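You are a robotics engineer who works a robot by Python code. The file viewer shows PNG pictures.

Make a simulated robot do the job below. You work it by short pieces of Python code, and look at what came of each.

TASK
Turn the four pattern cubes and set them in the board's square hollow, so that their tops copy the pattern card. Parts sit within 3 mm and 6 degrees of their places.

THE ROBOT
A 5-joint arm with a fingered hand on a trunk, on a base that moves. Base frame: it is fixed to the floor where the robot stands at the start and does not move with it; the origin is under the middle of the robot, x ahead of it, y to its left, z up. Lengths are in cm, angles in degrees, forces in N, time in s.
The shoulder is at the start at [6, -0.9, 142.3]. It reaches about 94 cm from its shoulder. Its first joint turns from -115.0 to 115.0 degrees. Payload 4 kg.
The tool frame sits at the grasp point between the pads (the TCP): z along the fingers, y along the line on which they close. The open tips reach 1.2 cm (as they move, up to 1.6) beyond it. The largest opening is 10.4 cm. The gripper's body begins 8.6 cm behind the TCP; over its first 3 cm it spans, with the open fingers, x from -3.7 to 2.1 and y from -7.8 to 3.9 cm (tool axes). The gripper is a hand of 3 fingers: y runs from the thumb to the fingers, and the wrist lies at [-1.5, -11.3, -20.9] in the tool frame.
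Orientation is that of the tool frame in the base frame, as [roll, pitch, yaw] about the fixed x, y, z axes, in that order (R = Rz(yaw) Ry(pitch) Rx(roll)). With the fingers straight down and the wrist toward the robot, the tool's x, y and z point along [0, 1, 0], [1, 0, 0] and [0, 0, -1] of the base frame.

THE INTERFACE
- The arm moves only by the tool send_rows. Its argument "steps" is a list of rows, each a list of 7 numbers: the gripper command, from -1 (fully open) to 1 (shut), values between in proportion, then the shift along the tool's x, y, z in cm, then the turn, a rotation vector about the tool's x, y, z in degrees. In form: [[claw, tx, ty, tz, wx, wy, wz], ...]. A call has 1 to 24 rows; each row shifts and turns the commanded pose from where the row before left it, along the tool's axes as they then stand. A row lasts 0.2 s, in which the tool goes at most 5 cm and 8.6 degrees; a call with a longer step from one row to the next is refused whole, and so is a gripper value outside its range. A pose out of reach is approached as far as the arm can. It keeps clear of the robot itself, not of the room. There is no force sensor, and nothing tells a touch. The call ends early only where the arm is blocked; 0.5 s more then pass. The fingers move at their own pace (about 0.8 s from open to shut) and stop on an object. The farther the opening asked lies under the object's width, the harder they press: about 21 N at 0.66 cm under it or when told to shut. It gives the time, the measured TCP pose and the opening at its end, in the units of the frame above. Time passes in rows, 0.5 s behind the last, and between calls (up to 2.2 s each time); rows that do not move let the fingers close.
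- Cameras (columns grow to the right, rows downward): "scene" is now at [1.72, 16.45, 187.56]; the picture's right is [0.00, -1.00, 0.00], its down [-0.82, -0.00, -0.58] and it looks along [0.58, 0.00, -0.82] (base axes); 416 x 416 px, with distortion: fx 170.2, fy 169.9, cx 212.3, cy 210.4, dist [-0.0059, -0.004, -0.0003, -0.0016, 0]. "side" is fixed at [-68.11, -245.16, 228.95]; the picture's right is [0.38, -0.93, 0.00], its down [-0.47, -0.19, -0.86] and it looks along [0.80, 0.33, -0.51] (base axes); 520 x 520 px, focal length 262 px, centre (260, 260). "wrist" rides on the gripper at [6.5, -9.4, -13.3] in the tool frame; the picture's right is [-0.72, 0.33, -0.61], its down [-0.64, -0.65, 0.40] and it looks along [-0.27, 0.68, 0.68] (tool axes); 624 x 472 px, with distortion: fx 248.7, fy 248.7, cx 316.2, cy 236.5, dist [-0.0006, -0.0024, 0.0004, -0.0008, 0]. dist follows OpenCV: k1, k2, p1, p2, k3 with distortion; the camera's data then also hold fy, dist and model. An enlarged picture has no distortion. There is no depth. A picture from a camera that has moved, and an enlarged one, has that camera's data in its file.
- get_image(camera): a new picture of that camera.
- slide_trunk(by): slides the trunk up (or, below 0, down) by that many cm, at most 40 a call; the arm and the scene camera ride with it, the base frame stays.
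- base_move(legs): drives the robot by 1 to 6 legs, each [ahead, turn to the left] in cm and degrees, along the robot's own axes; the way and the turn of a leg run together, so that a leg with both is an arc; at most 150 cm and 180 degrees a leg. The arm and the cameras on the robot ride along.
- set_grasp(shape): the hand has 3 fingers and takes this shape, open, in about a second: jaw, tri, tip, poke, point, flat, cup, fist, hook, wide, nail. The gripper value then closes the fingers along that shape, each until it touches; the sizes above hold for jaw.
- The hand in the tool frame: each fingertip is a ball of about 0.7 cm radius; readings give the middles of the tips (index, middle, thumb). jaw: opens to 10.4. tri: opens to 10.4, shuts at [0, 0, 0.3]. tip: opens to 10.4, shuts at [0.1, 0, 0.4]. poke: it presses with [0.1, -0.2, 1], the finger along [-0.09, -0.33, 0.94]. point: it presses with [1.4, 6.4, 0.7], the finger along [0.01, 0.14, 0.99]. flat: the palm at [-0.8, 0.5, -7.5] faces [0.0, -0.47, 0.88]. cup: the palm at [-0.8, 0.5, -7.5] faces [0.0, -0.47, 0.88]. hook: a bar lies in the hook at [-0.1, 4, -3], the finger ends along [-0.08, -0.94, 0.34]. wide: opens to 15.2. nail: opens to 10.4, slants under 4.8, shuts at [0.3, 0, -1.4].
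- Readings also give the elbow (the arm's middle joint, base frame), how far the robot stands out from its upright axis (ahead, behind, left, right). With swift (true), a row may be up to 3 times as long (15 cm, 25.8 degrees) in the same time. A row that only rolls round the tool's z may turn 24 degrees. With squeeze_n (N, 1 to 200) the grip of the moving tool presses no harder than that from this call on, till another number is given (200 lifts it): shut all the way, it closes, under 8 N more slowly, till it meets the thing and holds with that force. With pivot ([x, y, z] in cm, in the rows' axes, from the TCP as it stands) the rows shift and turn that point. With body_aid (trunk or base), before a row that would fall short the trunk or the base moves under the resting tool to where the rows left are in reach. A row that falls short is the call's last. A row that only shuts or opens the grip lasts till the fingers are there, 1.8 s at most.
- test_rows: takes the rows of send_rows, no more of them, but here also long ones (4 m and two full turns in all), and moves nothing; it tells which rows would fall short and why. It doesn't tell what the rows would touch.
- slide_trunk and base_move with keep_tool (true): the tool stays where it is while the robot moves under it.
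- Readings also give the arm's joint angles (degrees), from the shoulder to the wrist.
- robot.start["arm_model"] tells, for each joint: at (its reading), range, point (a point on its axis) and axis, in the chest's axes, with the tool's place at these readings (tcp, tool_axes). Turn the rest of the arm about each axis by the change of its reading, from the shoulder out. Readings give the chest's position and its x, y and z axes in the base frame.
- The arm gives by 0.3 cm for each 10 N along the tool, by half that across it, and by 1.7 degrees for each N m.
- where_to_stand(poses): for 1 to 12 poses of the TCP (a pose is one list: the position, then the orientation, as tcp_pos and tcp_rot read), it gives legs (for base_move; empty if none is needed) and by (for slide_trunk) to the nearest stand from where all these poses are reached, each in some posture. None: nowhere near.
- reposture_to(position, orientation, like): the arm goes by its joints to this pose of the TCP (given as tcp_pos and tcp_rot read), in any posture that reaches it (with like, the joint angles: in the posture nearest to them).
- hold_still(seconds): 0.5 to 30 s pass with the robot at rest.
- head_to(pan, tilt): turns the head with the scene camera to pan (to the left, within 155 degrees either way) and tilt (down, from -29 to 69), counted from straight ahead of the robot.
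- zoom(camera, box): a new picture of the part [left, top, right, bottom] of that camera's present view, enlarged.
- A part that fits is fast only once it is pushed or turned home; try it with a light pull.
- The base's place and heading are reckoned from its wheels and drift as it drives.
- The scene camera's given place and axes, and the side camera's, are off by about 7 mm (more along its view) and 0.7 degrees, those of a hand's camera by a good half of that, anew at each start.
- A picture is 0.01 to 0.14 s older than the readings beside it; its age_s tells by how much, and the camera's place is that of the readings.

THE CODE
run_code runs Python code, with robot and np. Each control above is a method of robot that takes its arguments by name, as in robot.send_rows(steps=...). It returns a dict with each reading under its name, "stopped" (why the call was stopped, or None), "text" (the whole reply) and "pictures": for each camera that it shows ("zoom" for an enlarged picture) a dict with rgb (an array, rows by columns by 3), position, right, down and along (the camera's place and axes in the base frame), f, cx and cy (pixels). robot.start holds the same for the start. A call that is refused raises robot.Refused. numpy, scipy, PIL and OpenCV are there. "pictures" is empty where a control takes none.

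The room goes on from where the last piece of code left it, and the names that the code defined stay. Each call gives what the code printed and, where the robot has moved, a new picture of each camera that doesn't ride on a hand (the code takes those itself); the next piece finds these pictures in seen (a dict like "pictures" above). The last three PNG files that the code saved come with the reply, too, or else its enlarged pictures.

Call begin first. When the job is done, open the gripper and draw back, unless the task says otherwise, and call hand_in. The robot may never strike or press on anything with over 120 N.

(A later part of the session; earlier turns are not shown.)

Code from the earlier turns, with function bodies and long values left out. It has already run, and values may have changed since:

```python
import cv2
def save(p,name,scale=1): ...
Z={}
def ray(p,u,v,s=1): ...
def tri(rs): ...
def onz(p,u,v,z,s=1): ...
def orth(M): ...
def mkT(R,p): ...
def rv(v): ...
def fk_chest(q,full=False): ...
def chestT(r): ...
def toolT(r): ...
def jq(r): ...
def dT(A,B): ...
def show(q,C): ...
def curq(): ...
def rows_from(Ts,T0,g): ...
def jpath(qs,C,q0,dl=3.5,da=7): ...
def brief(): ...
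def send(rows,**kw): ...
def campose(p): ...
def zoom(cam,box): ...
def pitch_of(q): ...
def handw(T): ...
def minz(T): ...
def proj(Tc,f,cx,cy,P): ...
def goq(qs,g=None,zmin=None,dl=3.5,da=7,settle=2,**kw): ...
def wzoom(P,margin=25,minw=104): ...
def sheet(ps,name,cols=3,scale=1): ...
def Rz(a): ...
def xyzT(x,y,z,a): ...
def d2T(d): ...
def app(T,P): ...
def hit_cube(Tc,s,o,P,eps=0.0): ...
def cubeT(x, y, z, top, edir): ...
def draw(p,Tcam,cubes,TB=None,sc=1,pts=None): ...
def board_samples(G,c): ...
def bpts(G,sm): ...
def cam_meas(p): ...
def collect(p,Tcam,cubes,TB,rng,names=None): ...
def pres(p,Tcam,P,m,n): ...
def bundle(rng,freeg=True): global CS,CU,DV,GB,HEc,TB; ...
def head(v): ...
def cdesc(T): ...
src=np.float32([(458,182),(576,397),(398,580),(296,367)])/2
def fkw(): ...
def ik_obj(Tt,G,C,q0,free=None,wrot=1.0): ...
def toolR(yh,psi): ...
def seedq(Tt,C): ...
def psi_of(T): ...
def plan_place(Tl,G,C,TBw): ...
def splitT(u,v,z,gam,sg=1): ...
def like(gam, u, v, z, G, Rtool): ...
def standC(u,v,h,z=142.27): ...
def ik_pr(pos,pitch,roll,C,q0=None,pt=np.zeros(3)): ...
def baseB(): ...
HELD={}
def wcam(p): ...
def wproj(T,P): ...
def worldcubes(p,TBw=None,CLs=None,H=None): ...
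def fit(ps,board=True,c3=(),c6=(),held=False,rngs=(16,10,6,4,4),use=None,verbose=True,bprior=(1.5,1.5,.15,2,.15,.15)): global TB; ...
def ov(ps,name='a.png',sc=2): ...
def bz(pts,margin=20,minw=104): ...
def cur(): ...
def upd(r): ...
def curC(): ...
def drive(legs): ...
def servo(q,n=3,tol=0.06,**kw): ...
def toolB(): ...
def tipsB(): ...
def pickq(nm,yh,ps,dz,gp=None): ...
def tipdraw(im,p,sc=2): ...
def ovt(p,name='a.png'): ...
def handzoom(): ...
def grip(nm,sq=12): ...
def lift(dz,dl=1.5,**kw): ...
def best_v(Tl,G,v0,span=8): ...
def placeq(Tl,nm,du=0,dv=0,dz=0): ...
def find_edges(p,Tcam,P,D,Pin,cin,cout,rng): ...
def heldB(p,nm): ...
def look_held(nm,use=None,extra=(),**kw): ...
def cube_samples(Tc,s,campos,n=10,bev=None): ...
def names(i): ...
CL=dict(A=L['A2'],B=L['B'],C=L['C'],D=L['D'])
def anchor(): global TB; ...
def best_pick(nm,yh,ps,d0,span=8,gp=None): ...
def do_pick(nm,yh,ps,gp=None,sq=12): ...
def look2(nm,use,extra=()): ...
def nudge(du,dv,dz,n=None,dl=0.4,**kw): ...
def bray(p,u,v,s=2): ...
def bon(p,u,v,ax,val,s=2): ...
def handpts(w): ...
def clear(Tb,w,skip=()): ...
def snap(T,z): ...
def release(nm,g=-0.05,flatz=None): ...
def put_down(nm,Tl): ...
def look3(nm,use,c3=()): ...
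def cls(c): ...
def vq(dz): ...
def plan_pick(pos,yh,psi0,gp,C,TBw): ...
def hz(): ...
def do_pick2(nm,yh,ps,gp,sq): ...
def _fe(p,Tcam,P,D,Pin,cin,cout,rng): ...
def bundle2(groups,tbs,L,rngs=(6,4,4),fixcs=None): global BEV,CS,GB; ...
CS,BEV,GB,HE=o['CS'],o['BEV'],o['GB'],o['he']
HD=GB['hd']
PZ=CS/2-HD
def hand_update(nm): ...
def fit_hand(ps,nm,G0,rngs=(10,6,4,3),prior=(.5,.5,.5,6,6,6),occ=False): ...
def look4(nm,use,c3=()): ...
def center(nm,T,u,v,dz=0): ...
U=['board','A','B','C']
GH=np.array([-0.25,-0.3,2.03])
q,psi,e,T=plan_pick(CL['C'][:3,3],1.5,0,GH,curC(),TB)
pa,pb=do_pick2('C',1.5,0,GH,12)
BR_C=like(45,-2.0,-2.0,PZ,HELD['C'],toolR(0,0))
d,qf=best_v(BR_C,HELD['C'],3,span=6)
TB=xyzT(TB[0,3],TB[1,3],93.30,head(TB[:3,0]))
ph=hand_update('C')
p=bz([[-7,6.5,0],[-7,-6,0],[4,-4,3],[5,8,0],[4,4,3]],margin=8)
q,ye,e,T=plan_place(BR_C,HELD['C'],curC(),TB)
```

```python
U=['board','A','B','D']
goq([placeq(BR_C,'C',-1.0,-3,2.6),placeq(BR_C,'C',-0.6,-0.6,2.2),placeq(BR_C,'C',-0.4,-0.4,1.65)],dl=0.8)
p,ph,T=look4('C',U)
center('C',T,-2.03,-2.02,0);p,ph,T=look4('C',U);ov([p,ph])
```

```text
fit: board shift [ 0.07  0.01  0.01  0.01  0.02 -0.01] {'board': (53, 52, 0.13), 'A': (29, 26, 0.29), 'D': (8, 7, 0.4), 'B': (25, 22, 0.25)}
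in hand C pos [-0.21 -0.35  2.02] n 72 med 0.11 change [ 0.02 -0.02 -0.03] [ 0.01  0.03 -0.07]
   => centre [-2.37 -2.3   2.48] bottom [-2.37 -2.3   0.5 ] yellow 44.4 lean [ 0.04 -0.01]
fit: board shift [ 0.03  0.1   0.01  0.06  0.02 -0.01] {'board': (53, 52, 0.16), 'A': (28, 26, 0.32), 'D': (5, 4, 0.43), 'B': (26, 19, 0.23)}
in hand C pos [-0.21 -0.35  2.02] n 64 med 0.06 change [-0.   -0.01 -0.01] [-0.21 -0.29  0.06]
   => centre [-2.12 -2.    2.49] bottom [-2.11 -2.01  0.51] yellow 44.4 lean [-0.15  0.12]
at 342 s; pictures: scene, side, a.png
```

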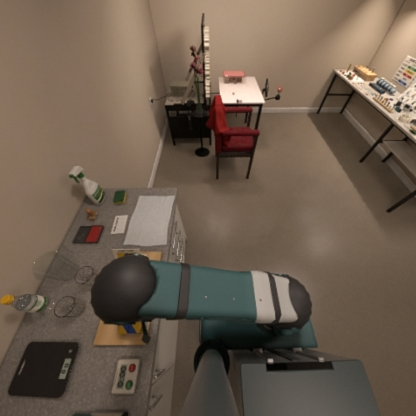

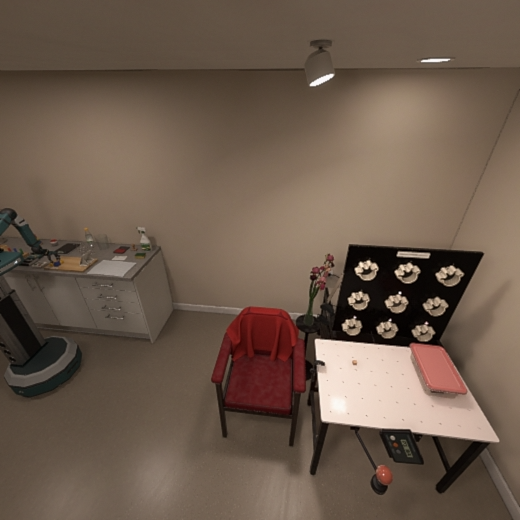

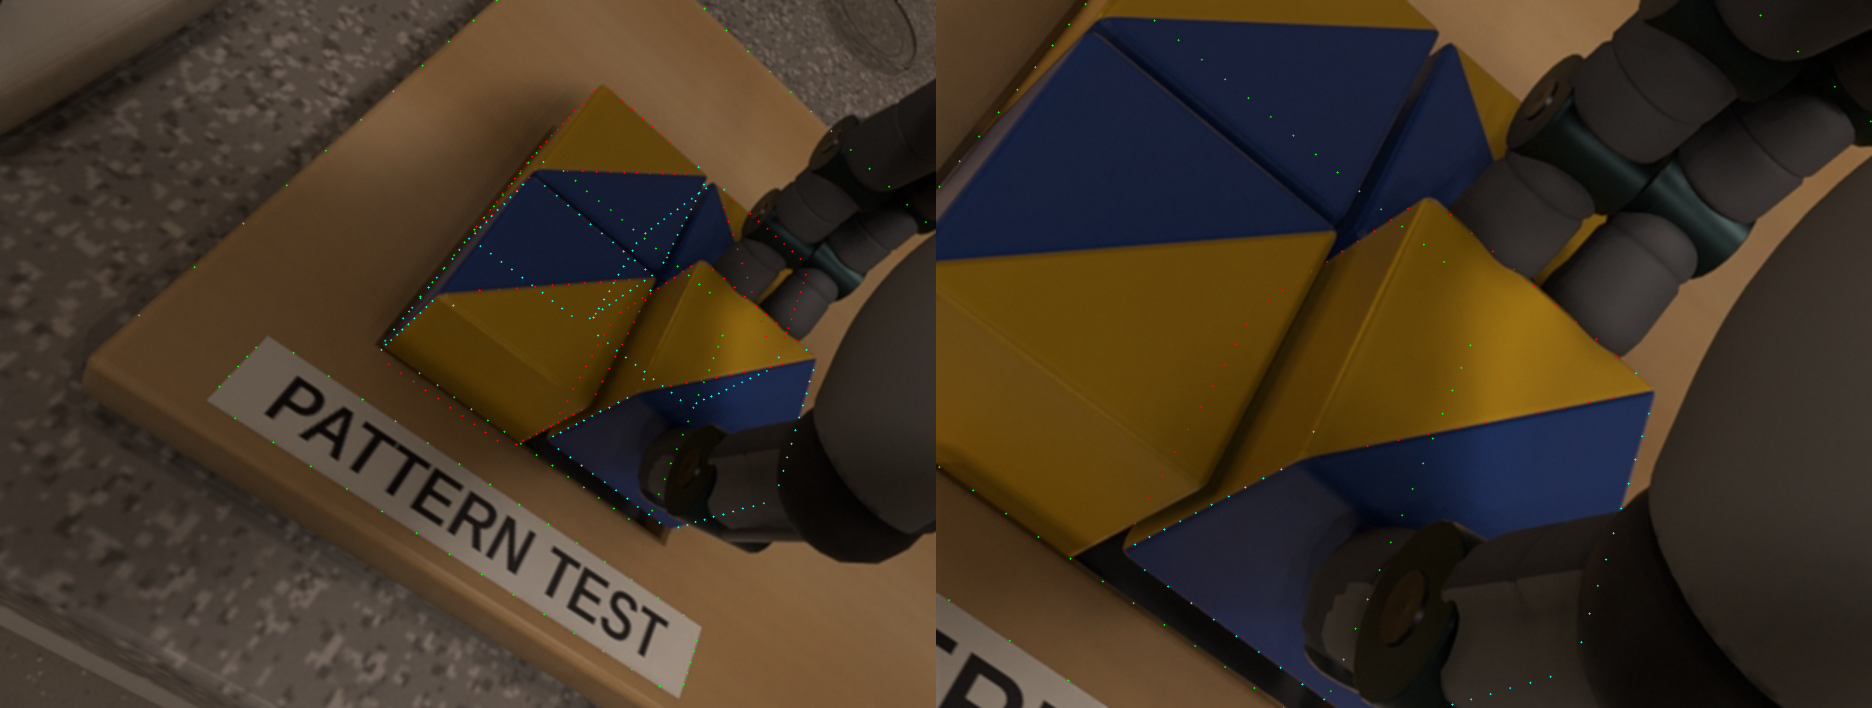

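```python
center('C',T,-2.0,-1.98,-0.28);p,ph,T=look4('C',U)
if np.hypot(T[0,3]+2.0,T[1,3]+1.98)>0.05:
    center('C',T,-2.0,-1.98,0);p,ph,T=look4('C',U)
if np.hypot(T[0,3]+2.0,T[1,3]+1.98)<0.08:
    nudge(0,0,-(T[2,3]-CS/2+0.22),dl=0.1);p,ph,T=look4('C',U)
print('tips',tipsB());ov([p,ph])
```

```text
fit: board shift [-0.07 -0.07 -0.04 -0.07  0.02  0.03] {'board': (54, 53, 0.15), 'A': (29, 26, 0.35), 'D': (5, 4, 0.53), 'B': (26, 24, 0.25)}
in hand C pos [-0.21 -0.35  2.02] n 54 med 0.07 change [0.   0.01 0.01] [ 0.18  0.38 -0.03]
   => centre [-1.99 -2.01  2.25] bottom [-1.99 -2.01  0.27] yellow 44.5 lean [ 0.08 -0.25]
fit: board shift [0.05 0.07 0.01 0.09 0.03 0.01] {'board': (53, 52, 0.15), 'A': (29, 25, 0.36), 'D': (5, 4, 0.41), 'B': (27, 23, 0.44)}
in hand C pos [-0.18 -0.38  2.05] n 39 med 0.12 change [ 0.03 -0.03  0.03] [-0.36  0.12  1.83]
   => centre [-1.97 -1.96  1.82] bottom [-1.95 -1.95 -0.16] yellow 42.7 lean [-0.39 -0.41]
tips [[ 0.55 -1.21  3.56]
 [ 0.54 -3.    3.7 ]
 [-4.49 -1.65  3.38]]
at 345 s; pictures: scene, side, a.png
```

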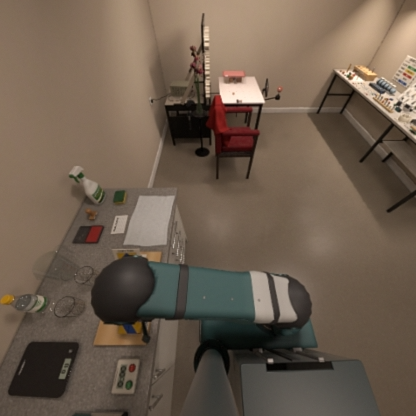

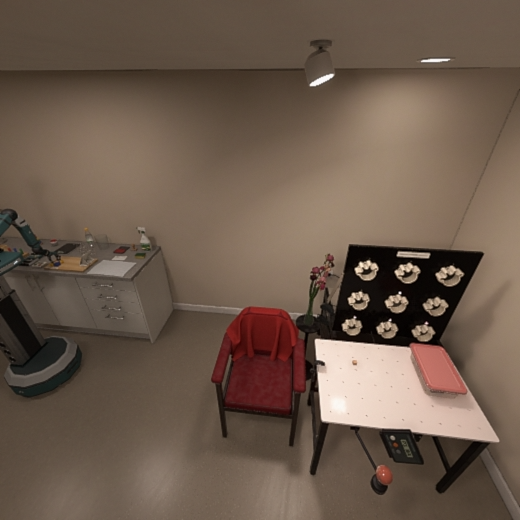

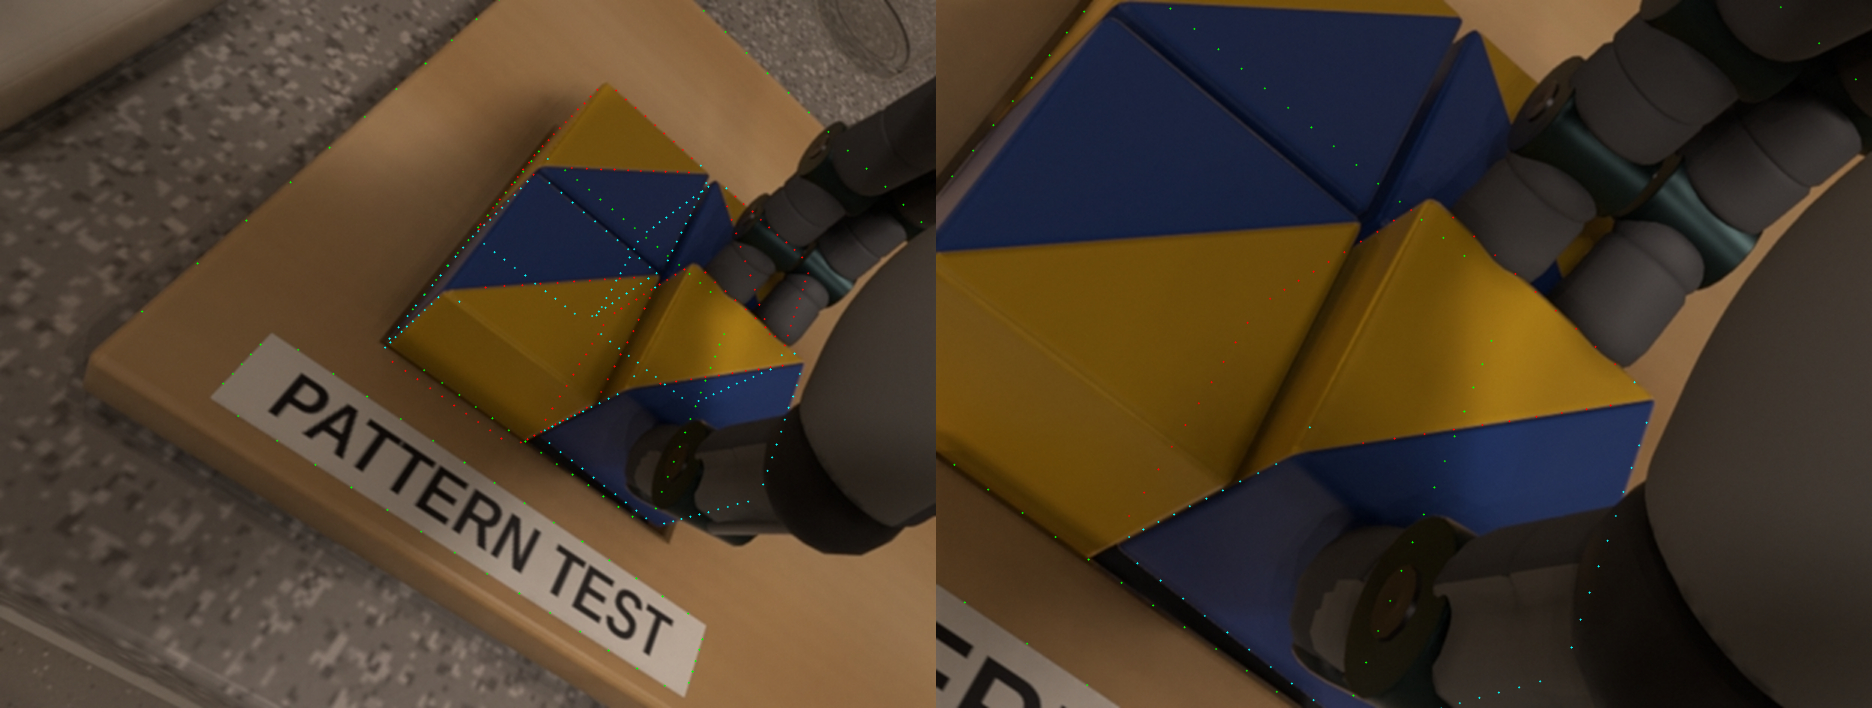

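```python
release('C',g=0.05,flatz=PZ);ph=hz();save(ph,'b.png',2)
lift(5)
goq(ik_pr(app(TB,[2,-8,11]),56,0,curC())[0],zmin=TB[2,3]+6)
p=bz([[-7,6.5,0],[-7,-6,0],[4,-4,3],[5,8,0],[4,4,3]],margin=8);fit([p],c3=['A','B','C','D']);ov([p])
```

```text
released 5.01 pos [-1.97 -1.96  1.82] split top, yellow corner 42.7 tilt 0.6
fit: board shift [-0.03 -0.02 -0.05  0.02  0.04 -0.03] {'board': (53, 53, 0.12), 'C': (46, 44, 0.11), 'B': (30, 29, 0.11), 'A': (37, 37, 0.2), 'D': (33, 33, 0.14)}
   A pos [2.11 2.12 0.81] split top, yellow corner 45.3 tilt 0.0
   B pos [-1.98  2.13  0.81] split top, yellow corner -134.9 tilt 0.0
   C pos [-1.95 -1.94  0.81] split top, yellow corner 44.5 tilt 0.0
   D pos [ 2.13 -2.01  0.81] split top, yellow corner -45.2 tilt 0.0
at 349 s; pictures: scene, side, b.png, a.png
```

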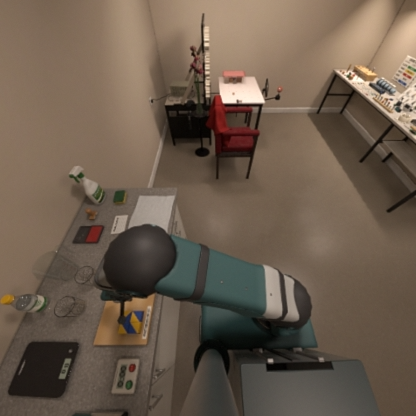

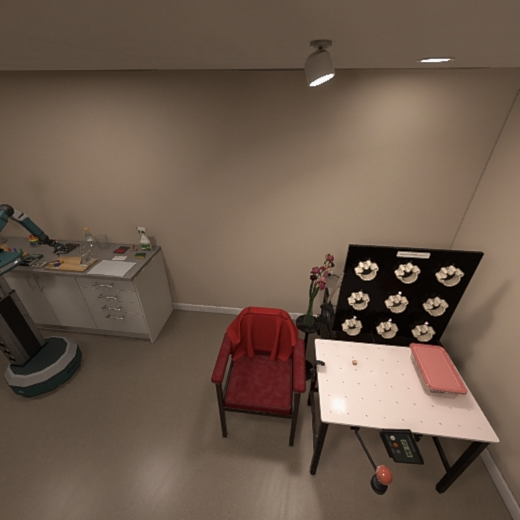

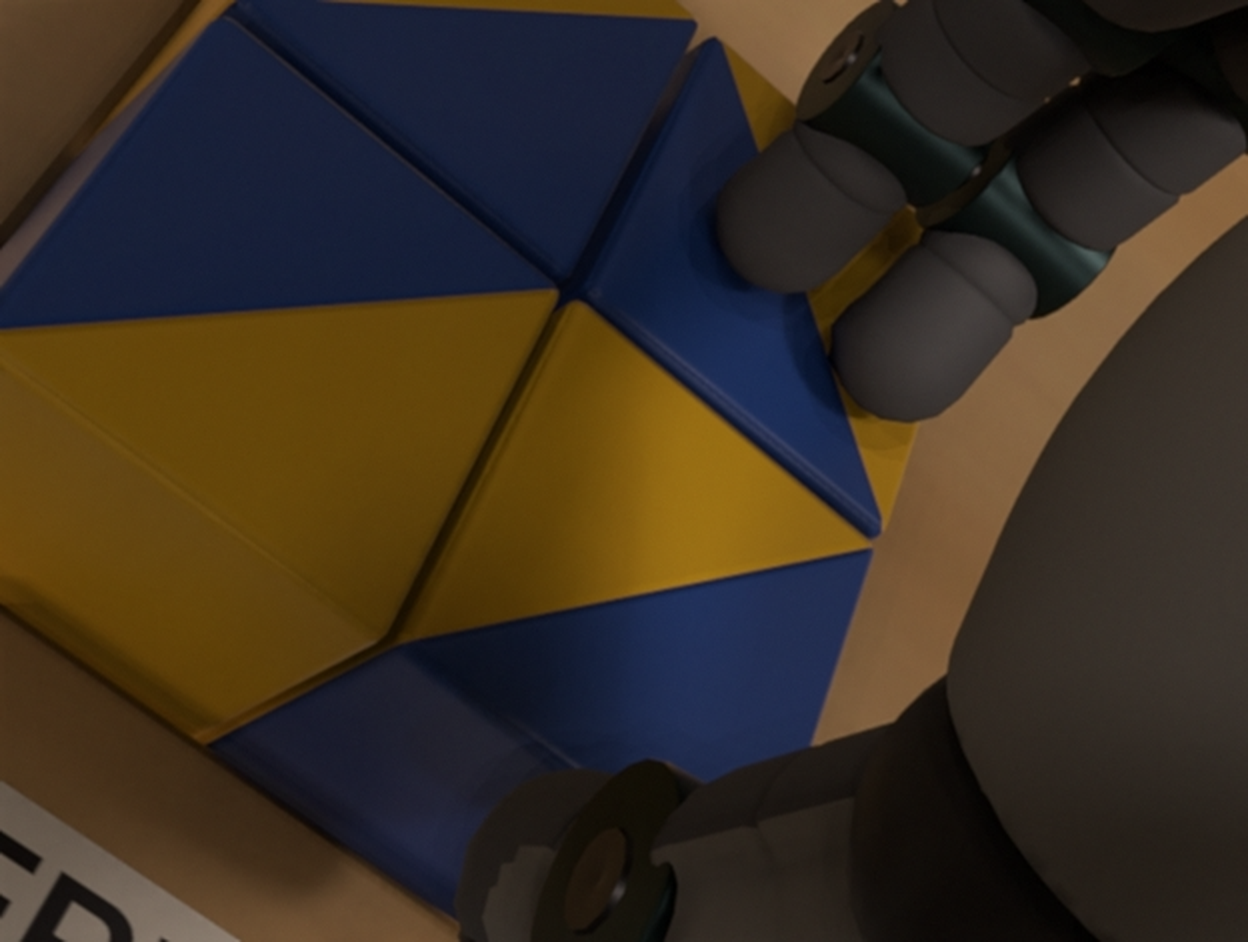

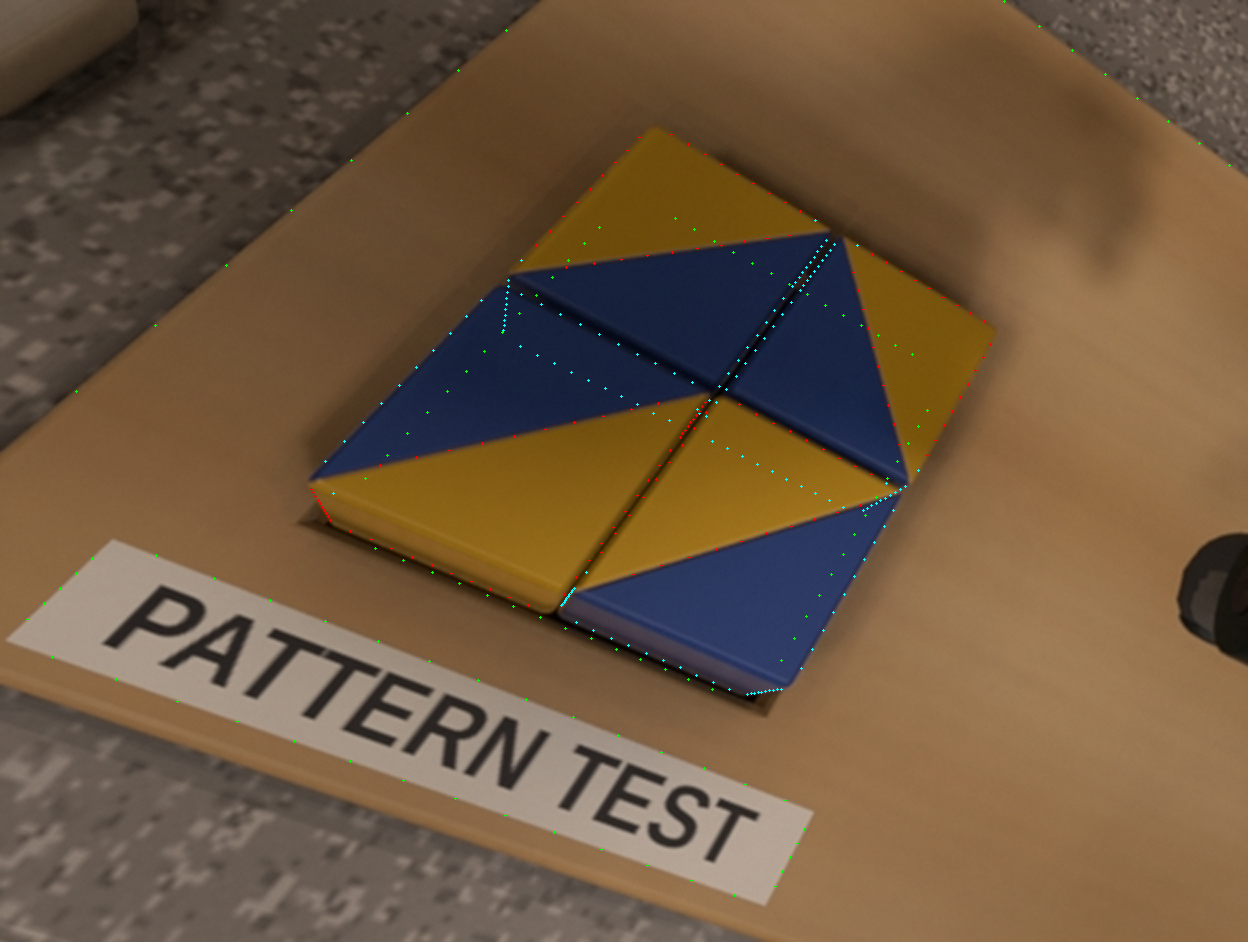

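```python
ps3=[p]
for pos,pi,ro in [([-3,-8,11],45,30),([2,-2,12],55,-35)]:
    q,ok=ik_pr(app(TB,pos),pi,ro,curC());assert ok;goq(q,zmin=TB[2,3]+6,settle=3)
    ps3.append(bz([[-7,6.5,0],[-7,-6,0],[4,-4,3],[5,8,0],[4,4,3]],margin=8))
fit(ps3,c6=['A','B','C','D'])
for k,(su,sv) in dict(A=(1,1),D=(1,-1),B=(-1,1),C=(-1,-1)).items():
    print(k,'off a tight block %.2f cm, off cell centre %.2f cm'%(np.hypot(CL[k][0,3]-su*CS/2,CL[k][1,3]-sv*CS/2),np.hypot(CL[k][0,3]-su*GB['hw']/2,CL[k][1,3]-sv*GB['hw']/2)))
pp=ps3[0];zt=CS-HD
uv,_=proj(pp['Tc'],pp['f'],pp['cx'],pp['cy'],app(TB,np.array([[4.1,4.1,zt],[4.1,-4.1,zt],[-4.1,-4.1,zt],[-4.1,4.1,zt]])))
top=cv2.warpPerspective(np.asarray(pp['rgb']),cv2.getPerspectiveTransform(np.float32(uv),np.float32([(100,120),(400,120),(400,420),(100,420)])),(500,560),flags=cv2.INTER_CUBIC)
card=cv2.warpPerspective(np.asarray(Z['card']['rgb']),cv2.getPerspectiveTransform(src,np.float32([(100,120),(400,120),(400,420),(100,420)])),(500,560),flags=cv2.INTER_CUBIC)
save(np.hstack([card,top]),'b.png');sheet(ps3[1:],'a.png',cols=2,scale=1.4)
```

```text
fit: board shift [ 0.01 -0.    0.02  0.02 -0.    0.01] {'board': (162, 161, 0.13), 'C': (131, 126, 0.18), 'B': (91, 87, 0.09), 'A': (101, 100, 0.12), 'D': (102, 99, 0.16)}
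   A pos [2.12 2.16 0.76] split top, yellow corner 45.3 tilt 1.6
   B pos [-2.01  2.11  0.79] split top, yellow corner -135.0 tilt 0.9
   C pos [-1.94 -1.96  0.75] split top, yellow corner 44.4 tilt 0.4
   D pos [ 2.2  -2.05  0.69] split top, yellow corner -45.0 tilt 0.8
A off a tight block 0.22 cm, off cell centre 0.10 cm
D off a tight block 0.23 cm, off cell centre 0.13 cm
B off a tight block 0.13 cm, off cell centre 0.07 cm
C off a tight block 0.05 cm, off cell centre 0.17 cm
at 354 s; pictures: scene, side, b.png, a.png
```

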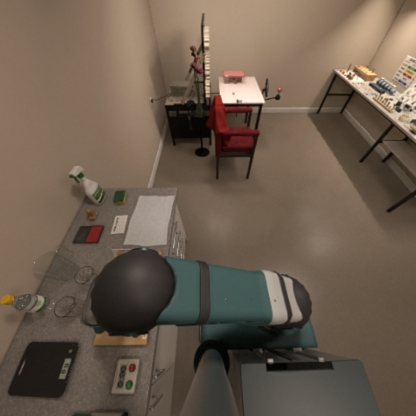

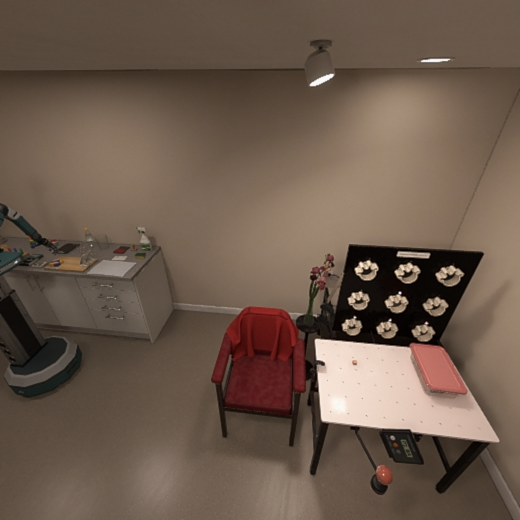

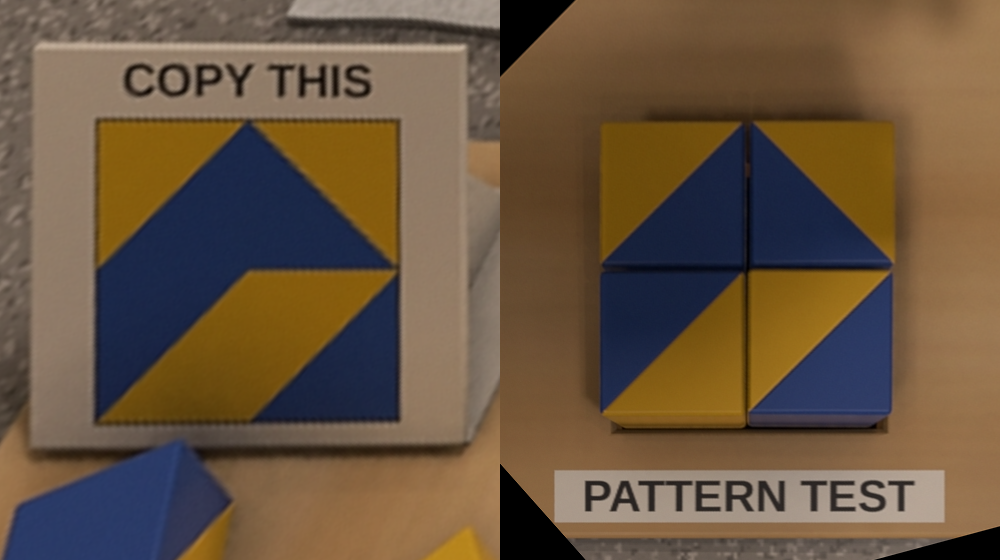

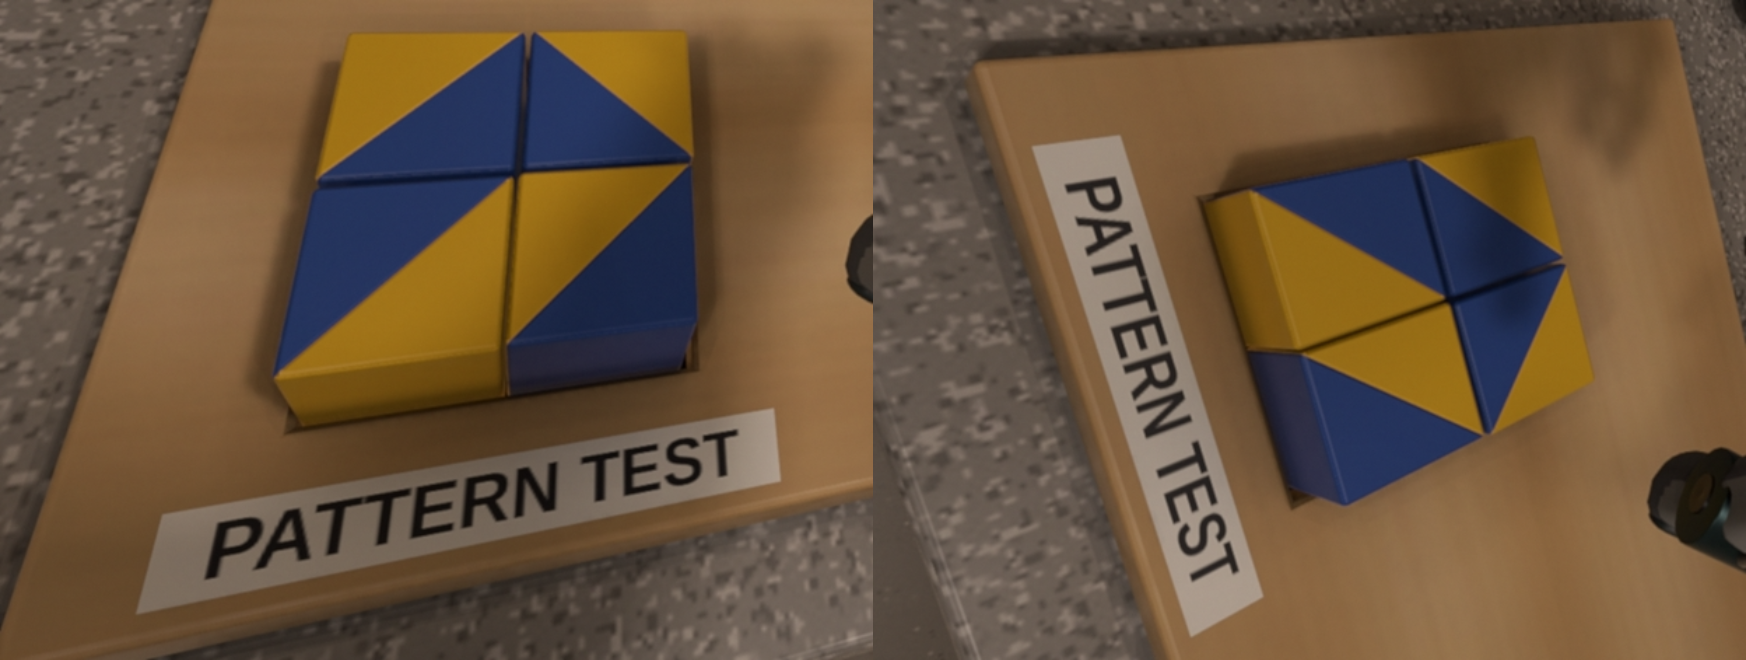

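```python
lift(8)
goq([-35,30,134,-34,0],g=-1.0,zmin=TB[2,3]+14)
upd(robot.head_to(pan=85,tilt=60));upd(robot.hold_still(seconds=2));brief()
pf=robot.zoom(camera='scene',box=[130,130,330,330])['pictures']['zoom'];save(pf,'a.png',2.4)
pf=robot.zoom(camera='side',box=[15,215,165,290])['pictures']['zoom'];save(pf,'b.png',2)
```

```text
t 363.9 tcp [48.56, -28.56, 112.86] [166.8, 0.0, 52.2] w 10.16 q [-35.1  30.1 134.1 -34.3  -0.1] base [6.6, 6.62, -72.8] chest [6.91, 6.29, 136.13]
at 364 s; pictures: scene, side, a.png, b.png
```

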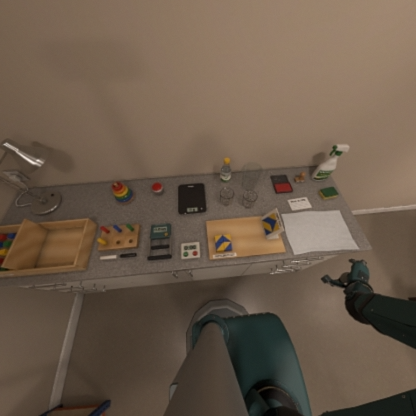

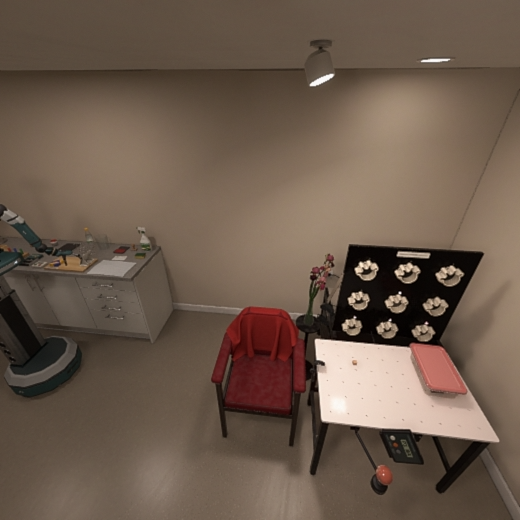

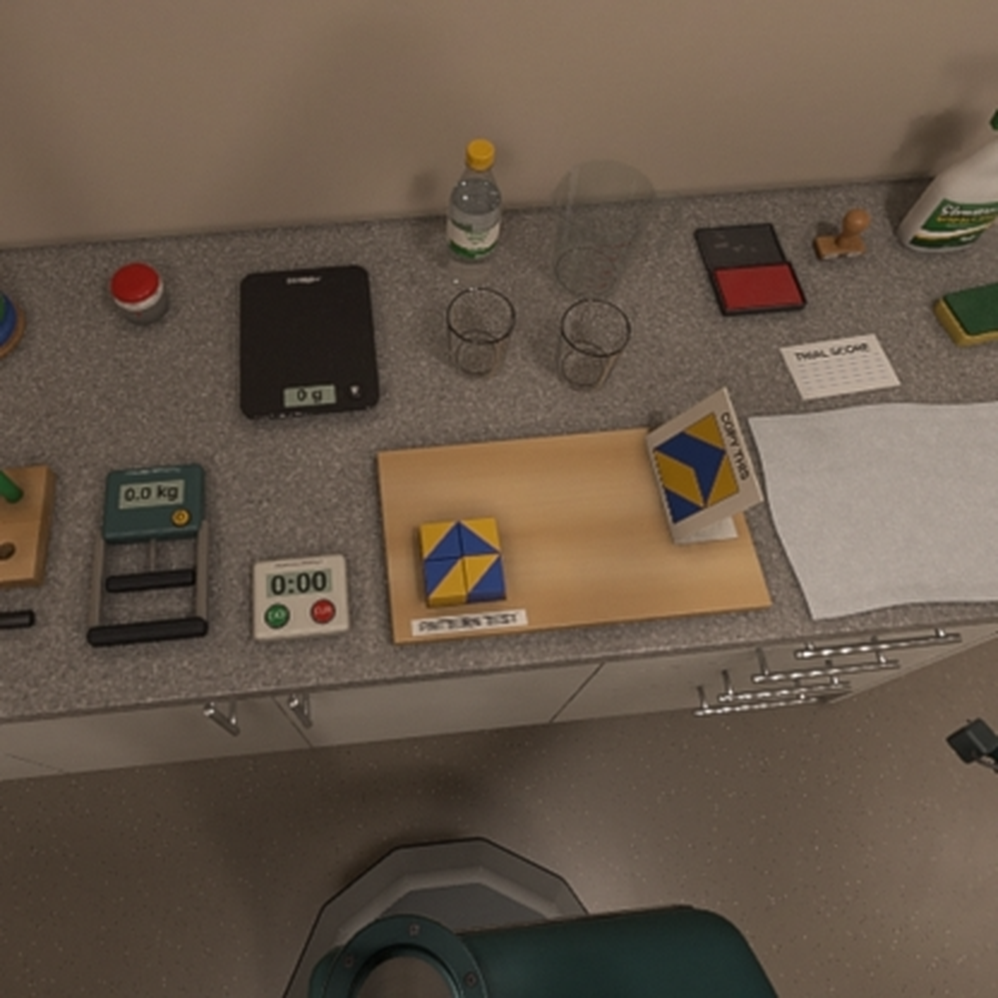

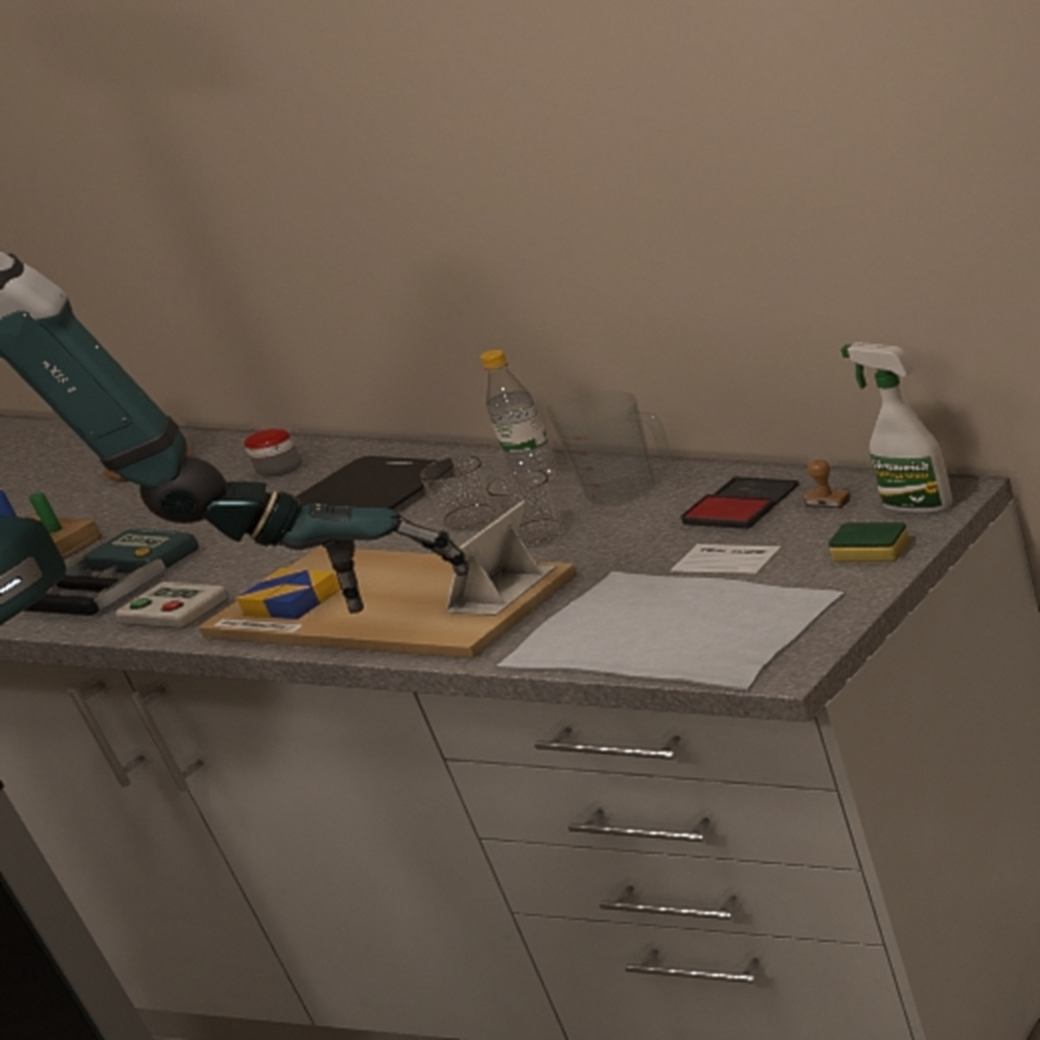

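Request:
hand_in()

```text
Handed in.
```

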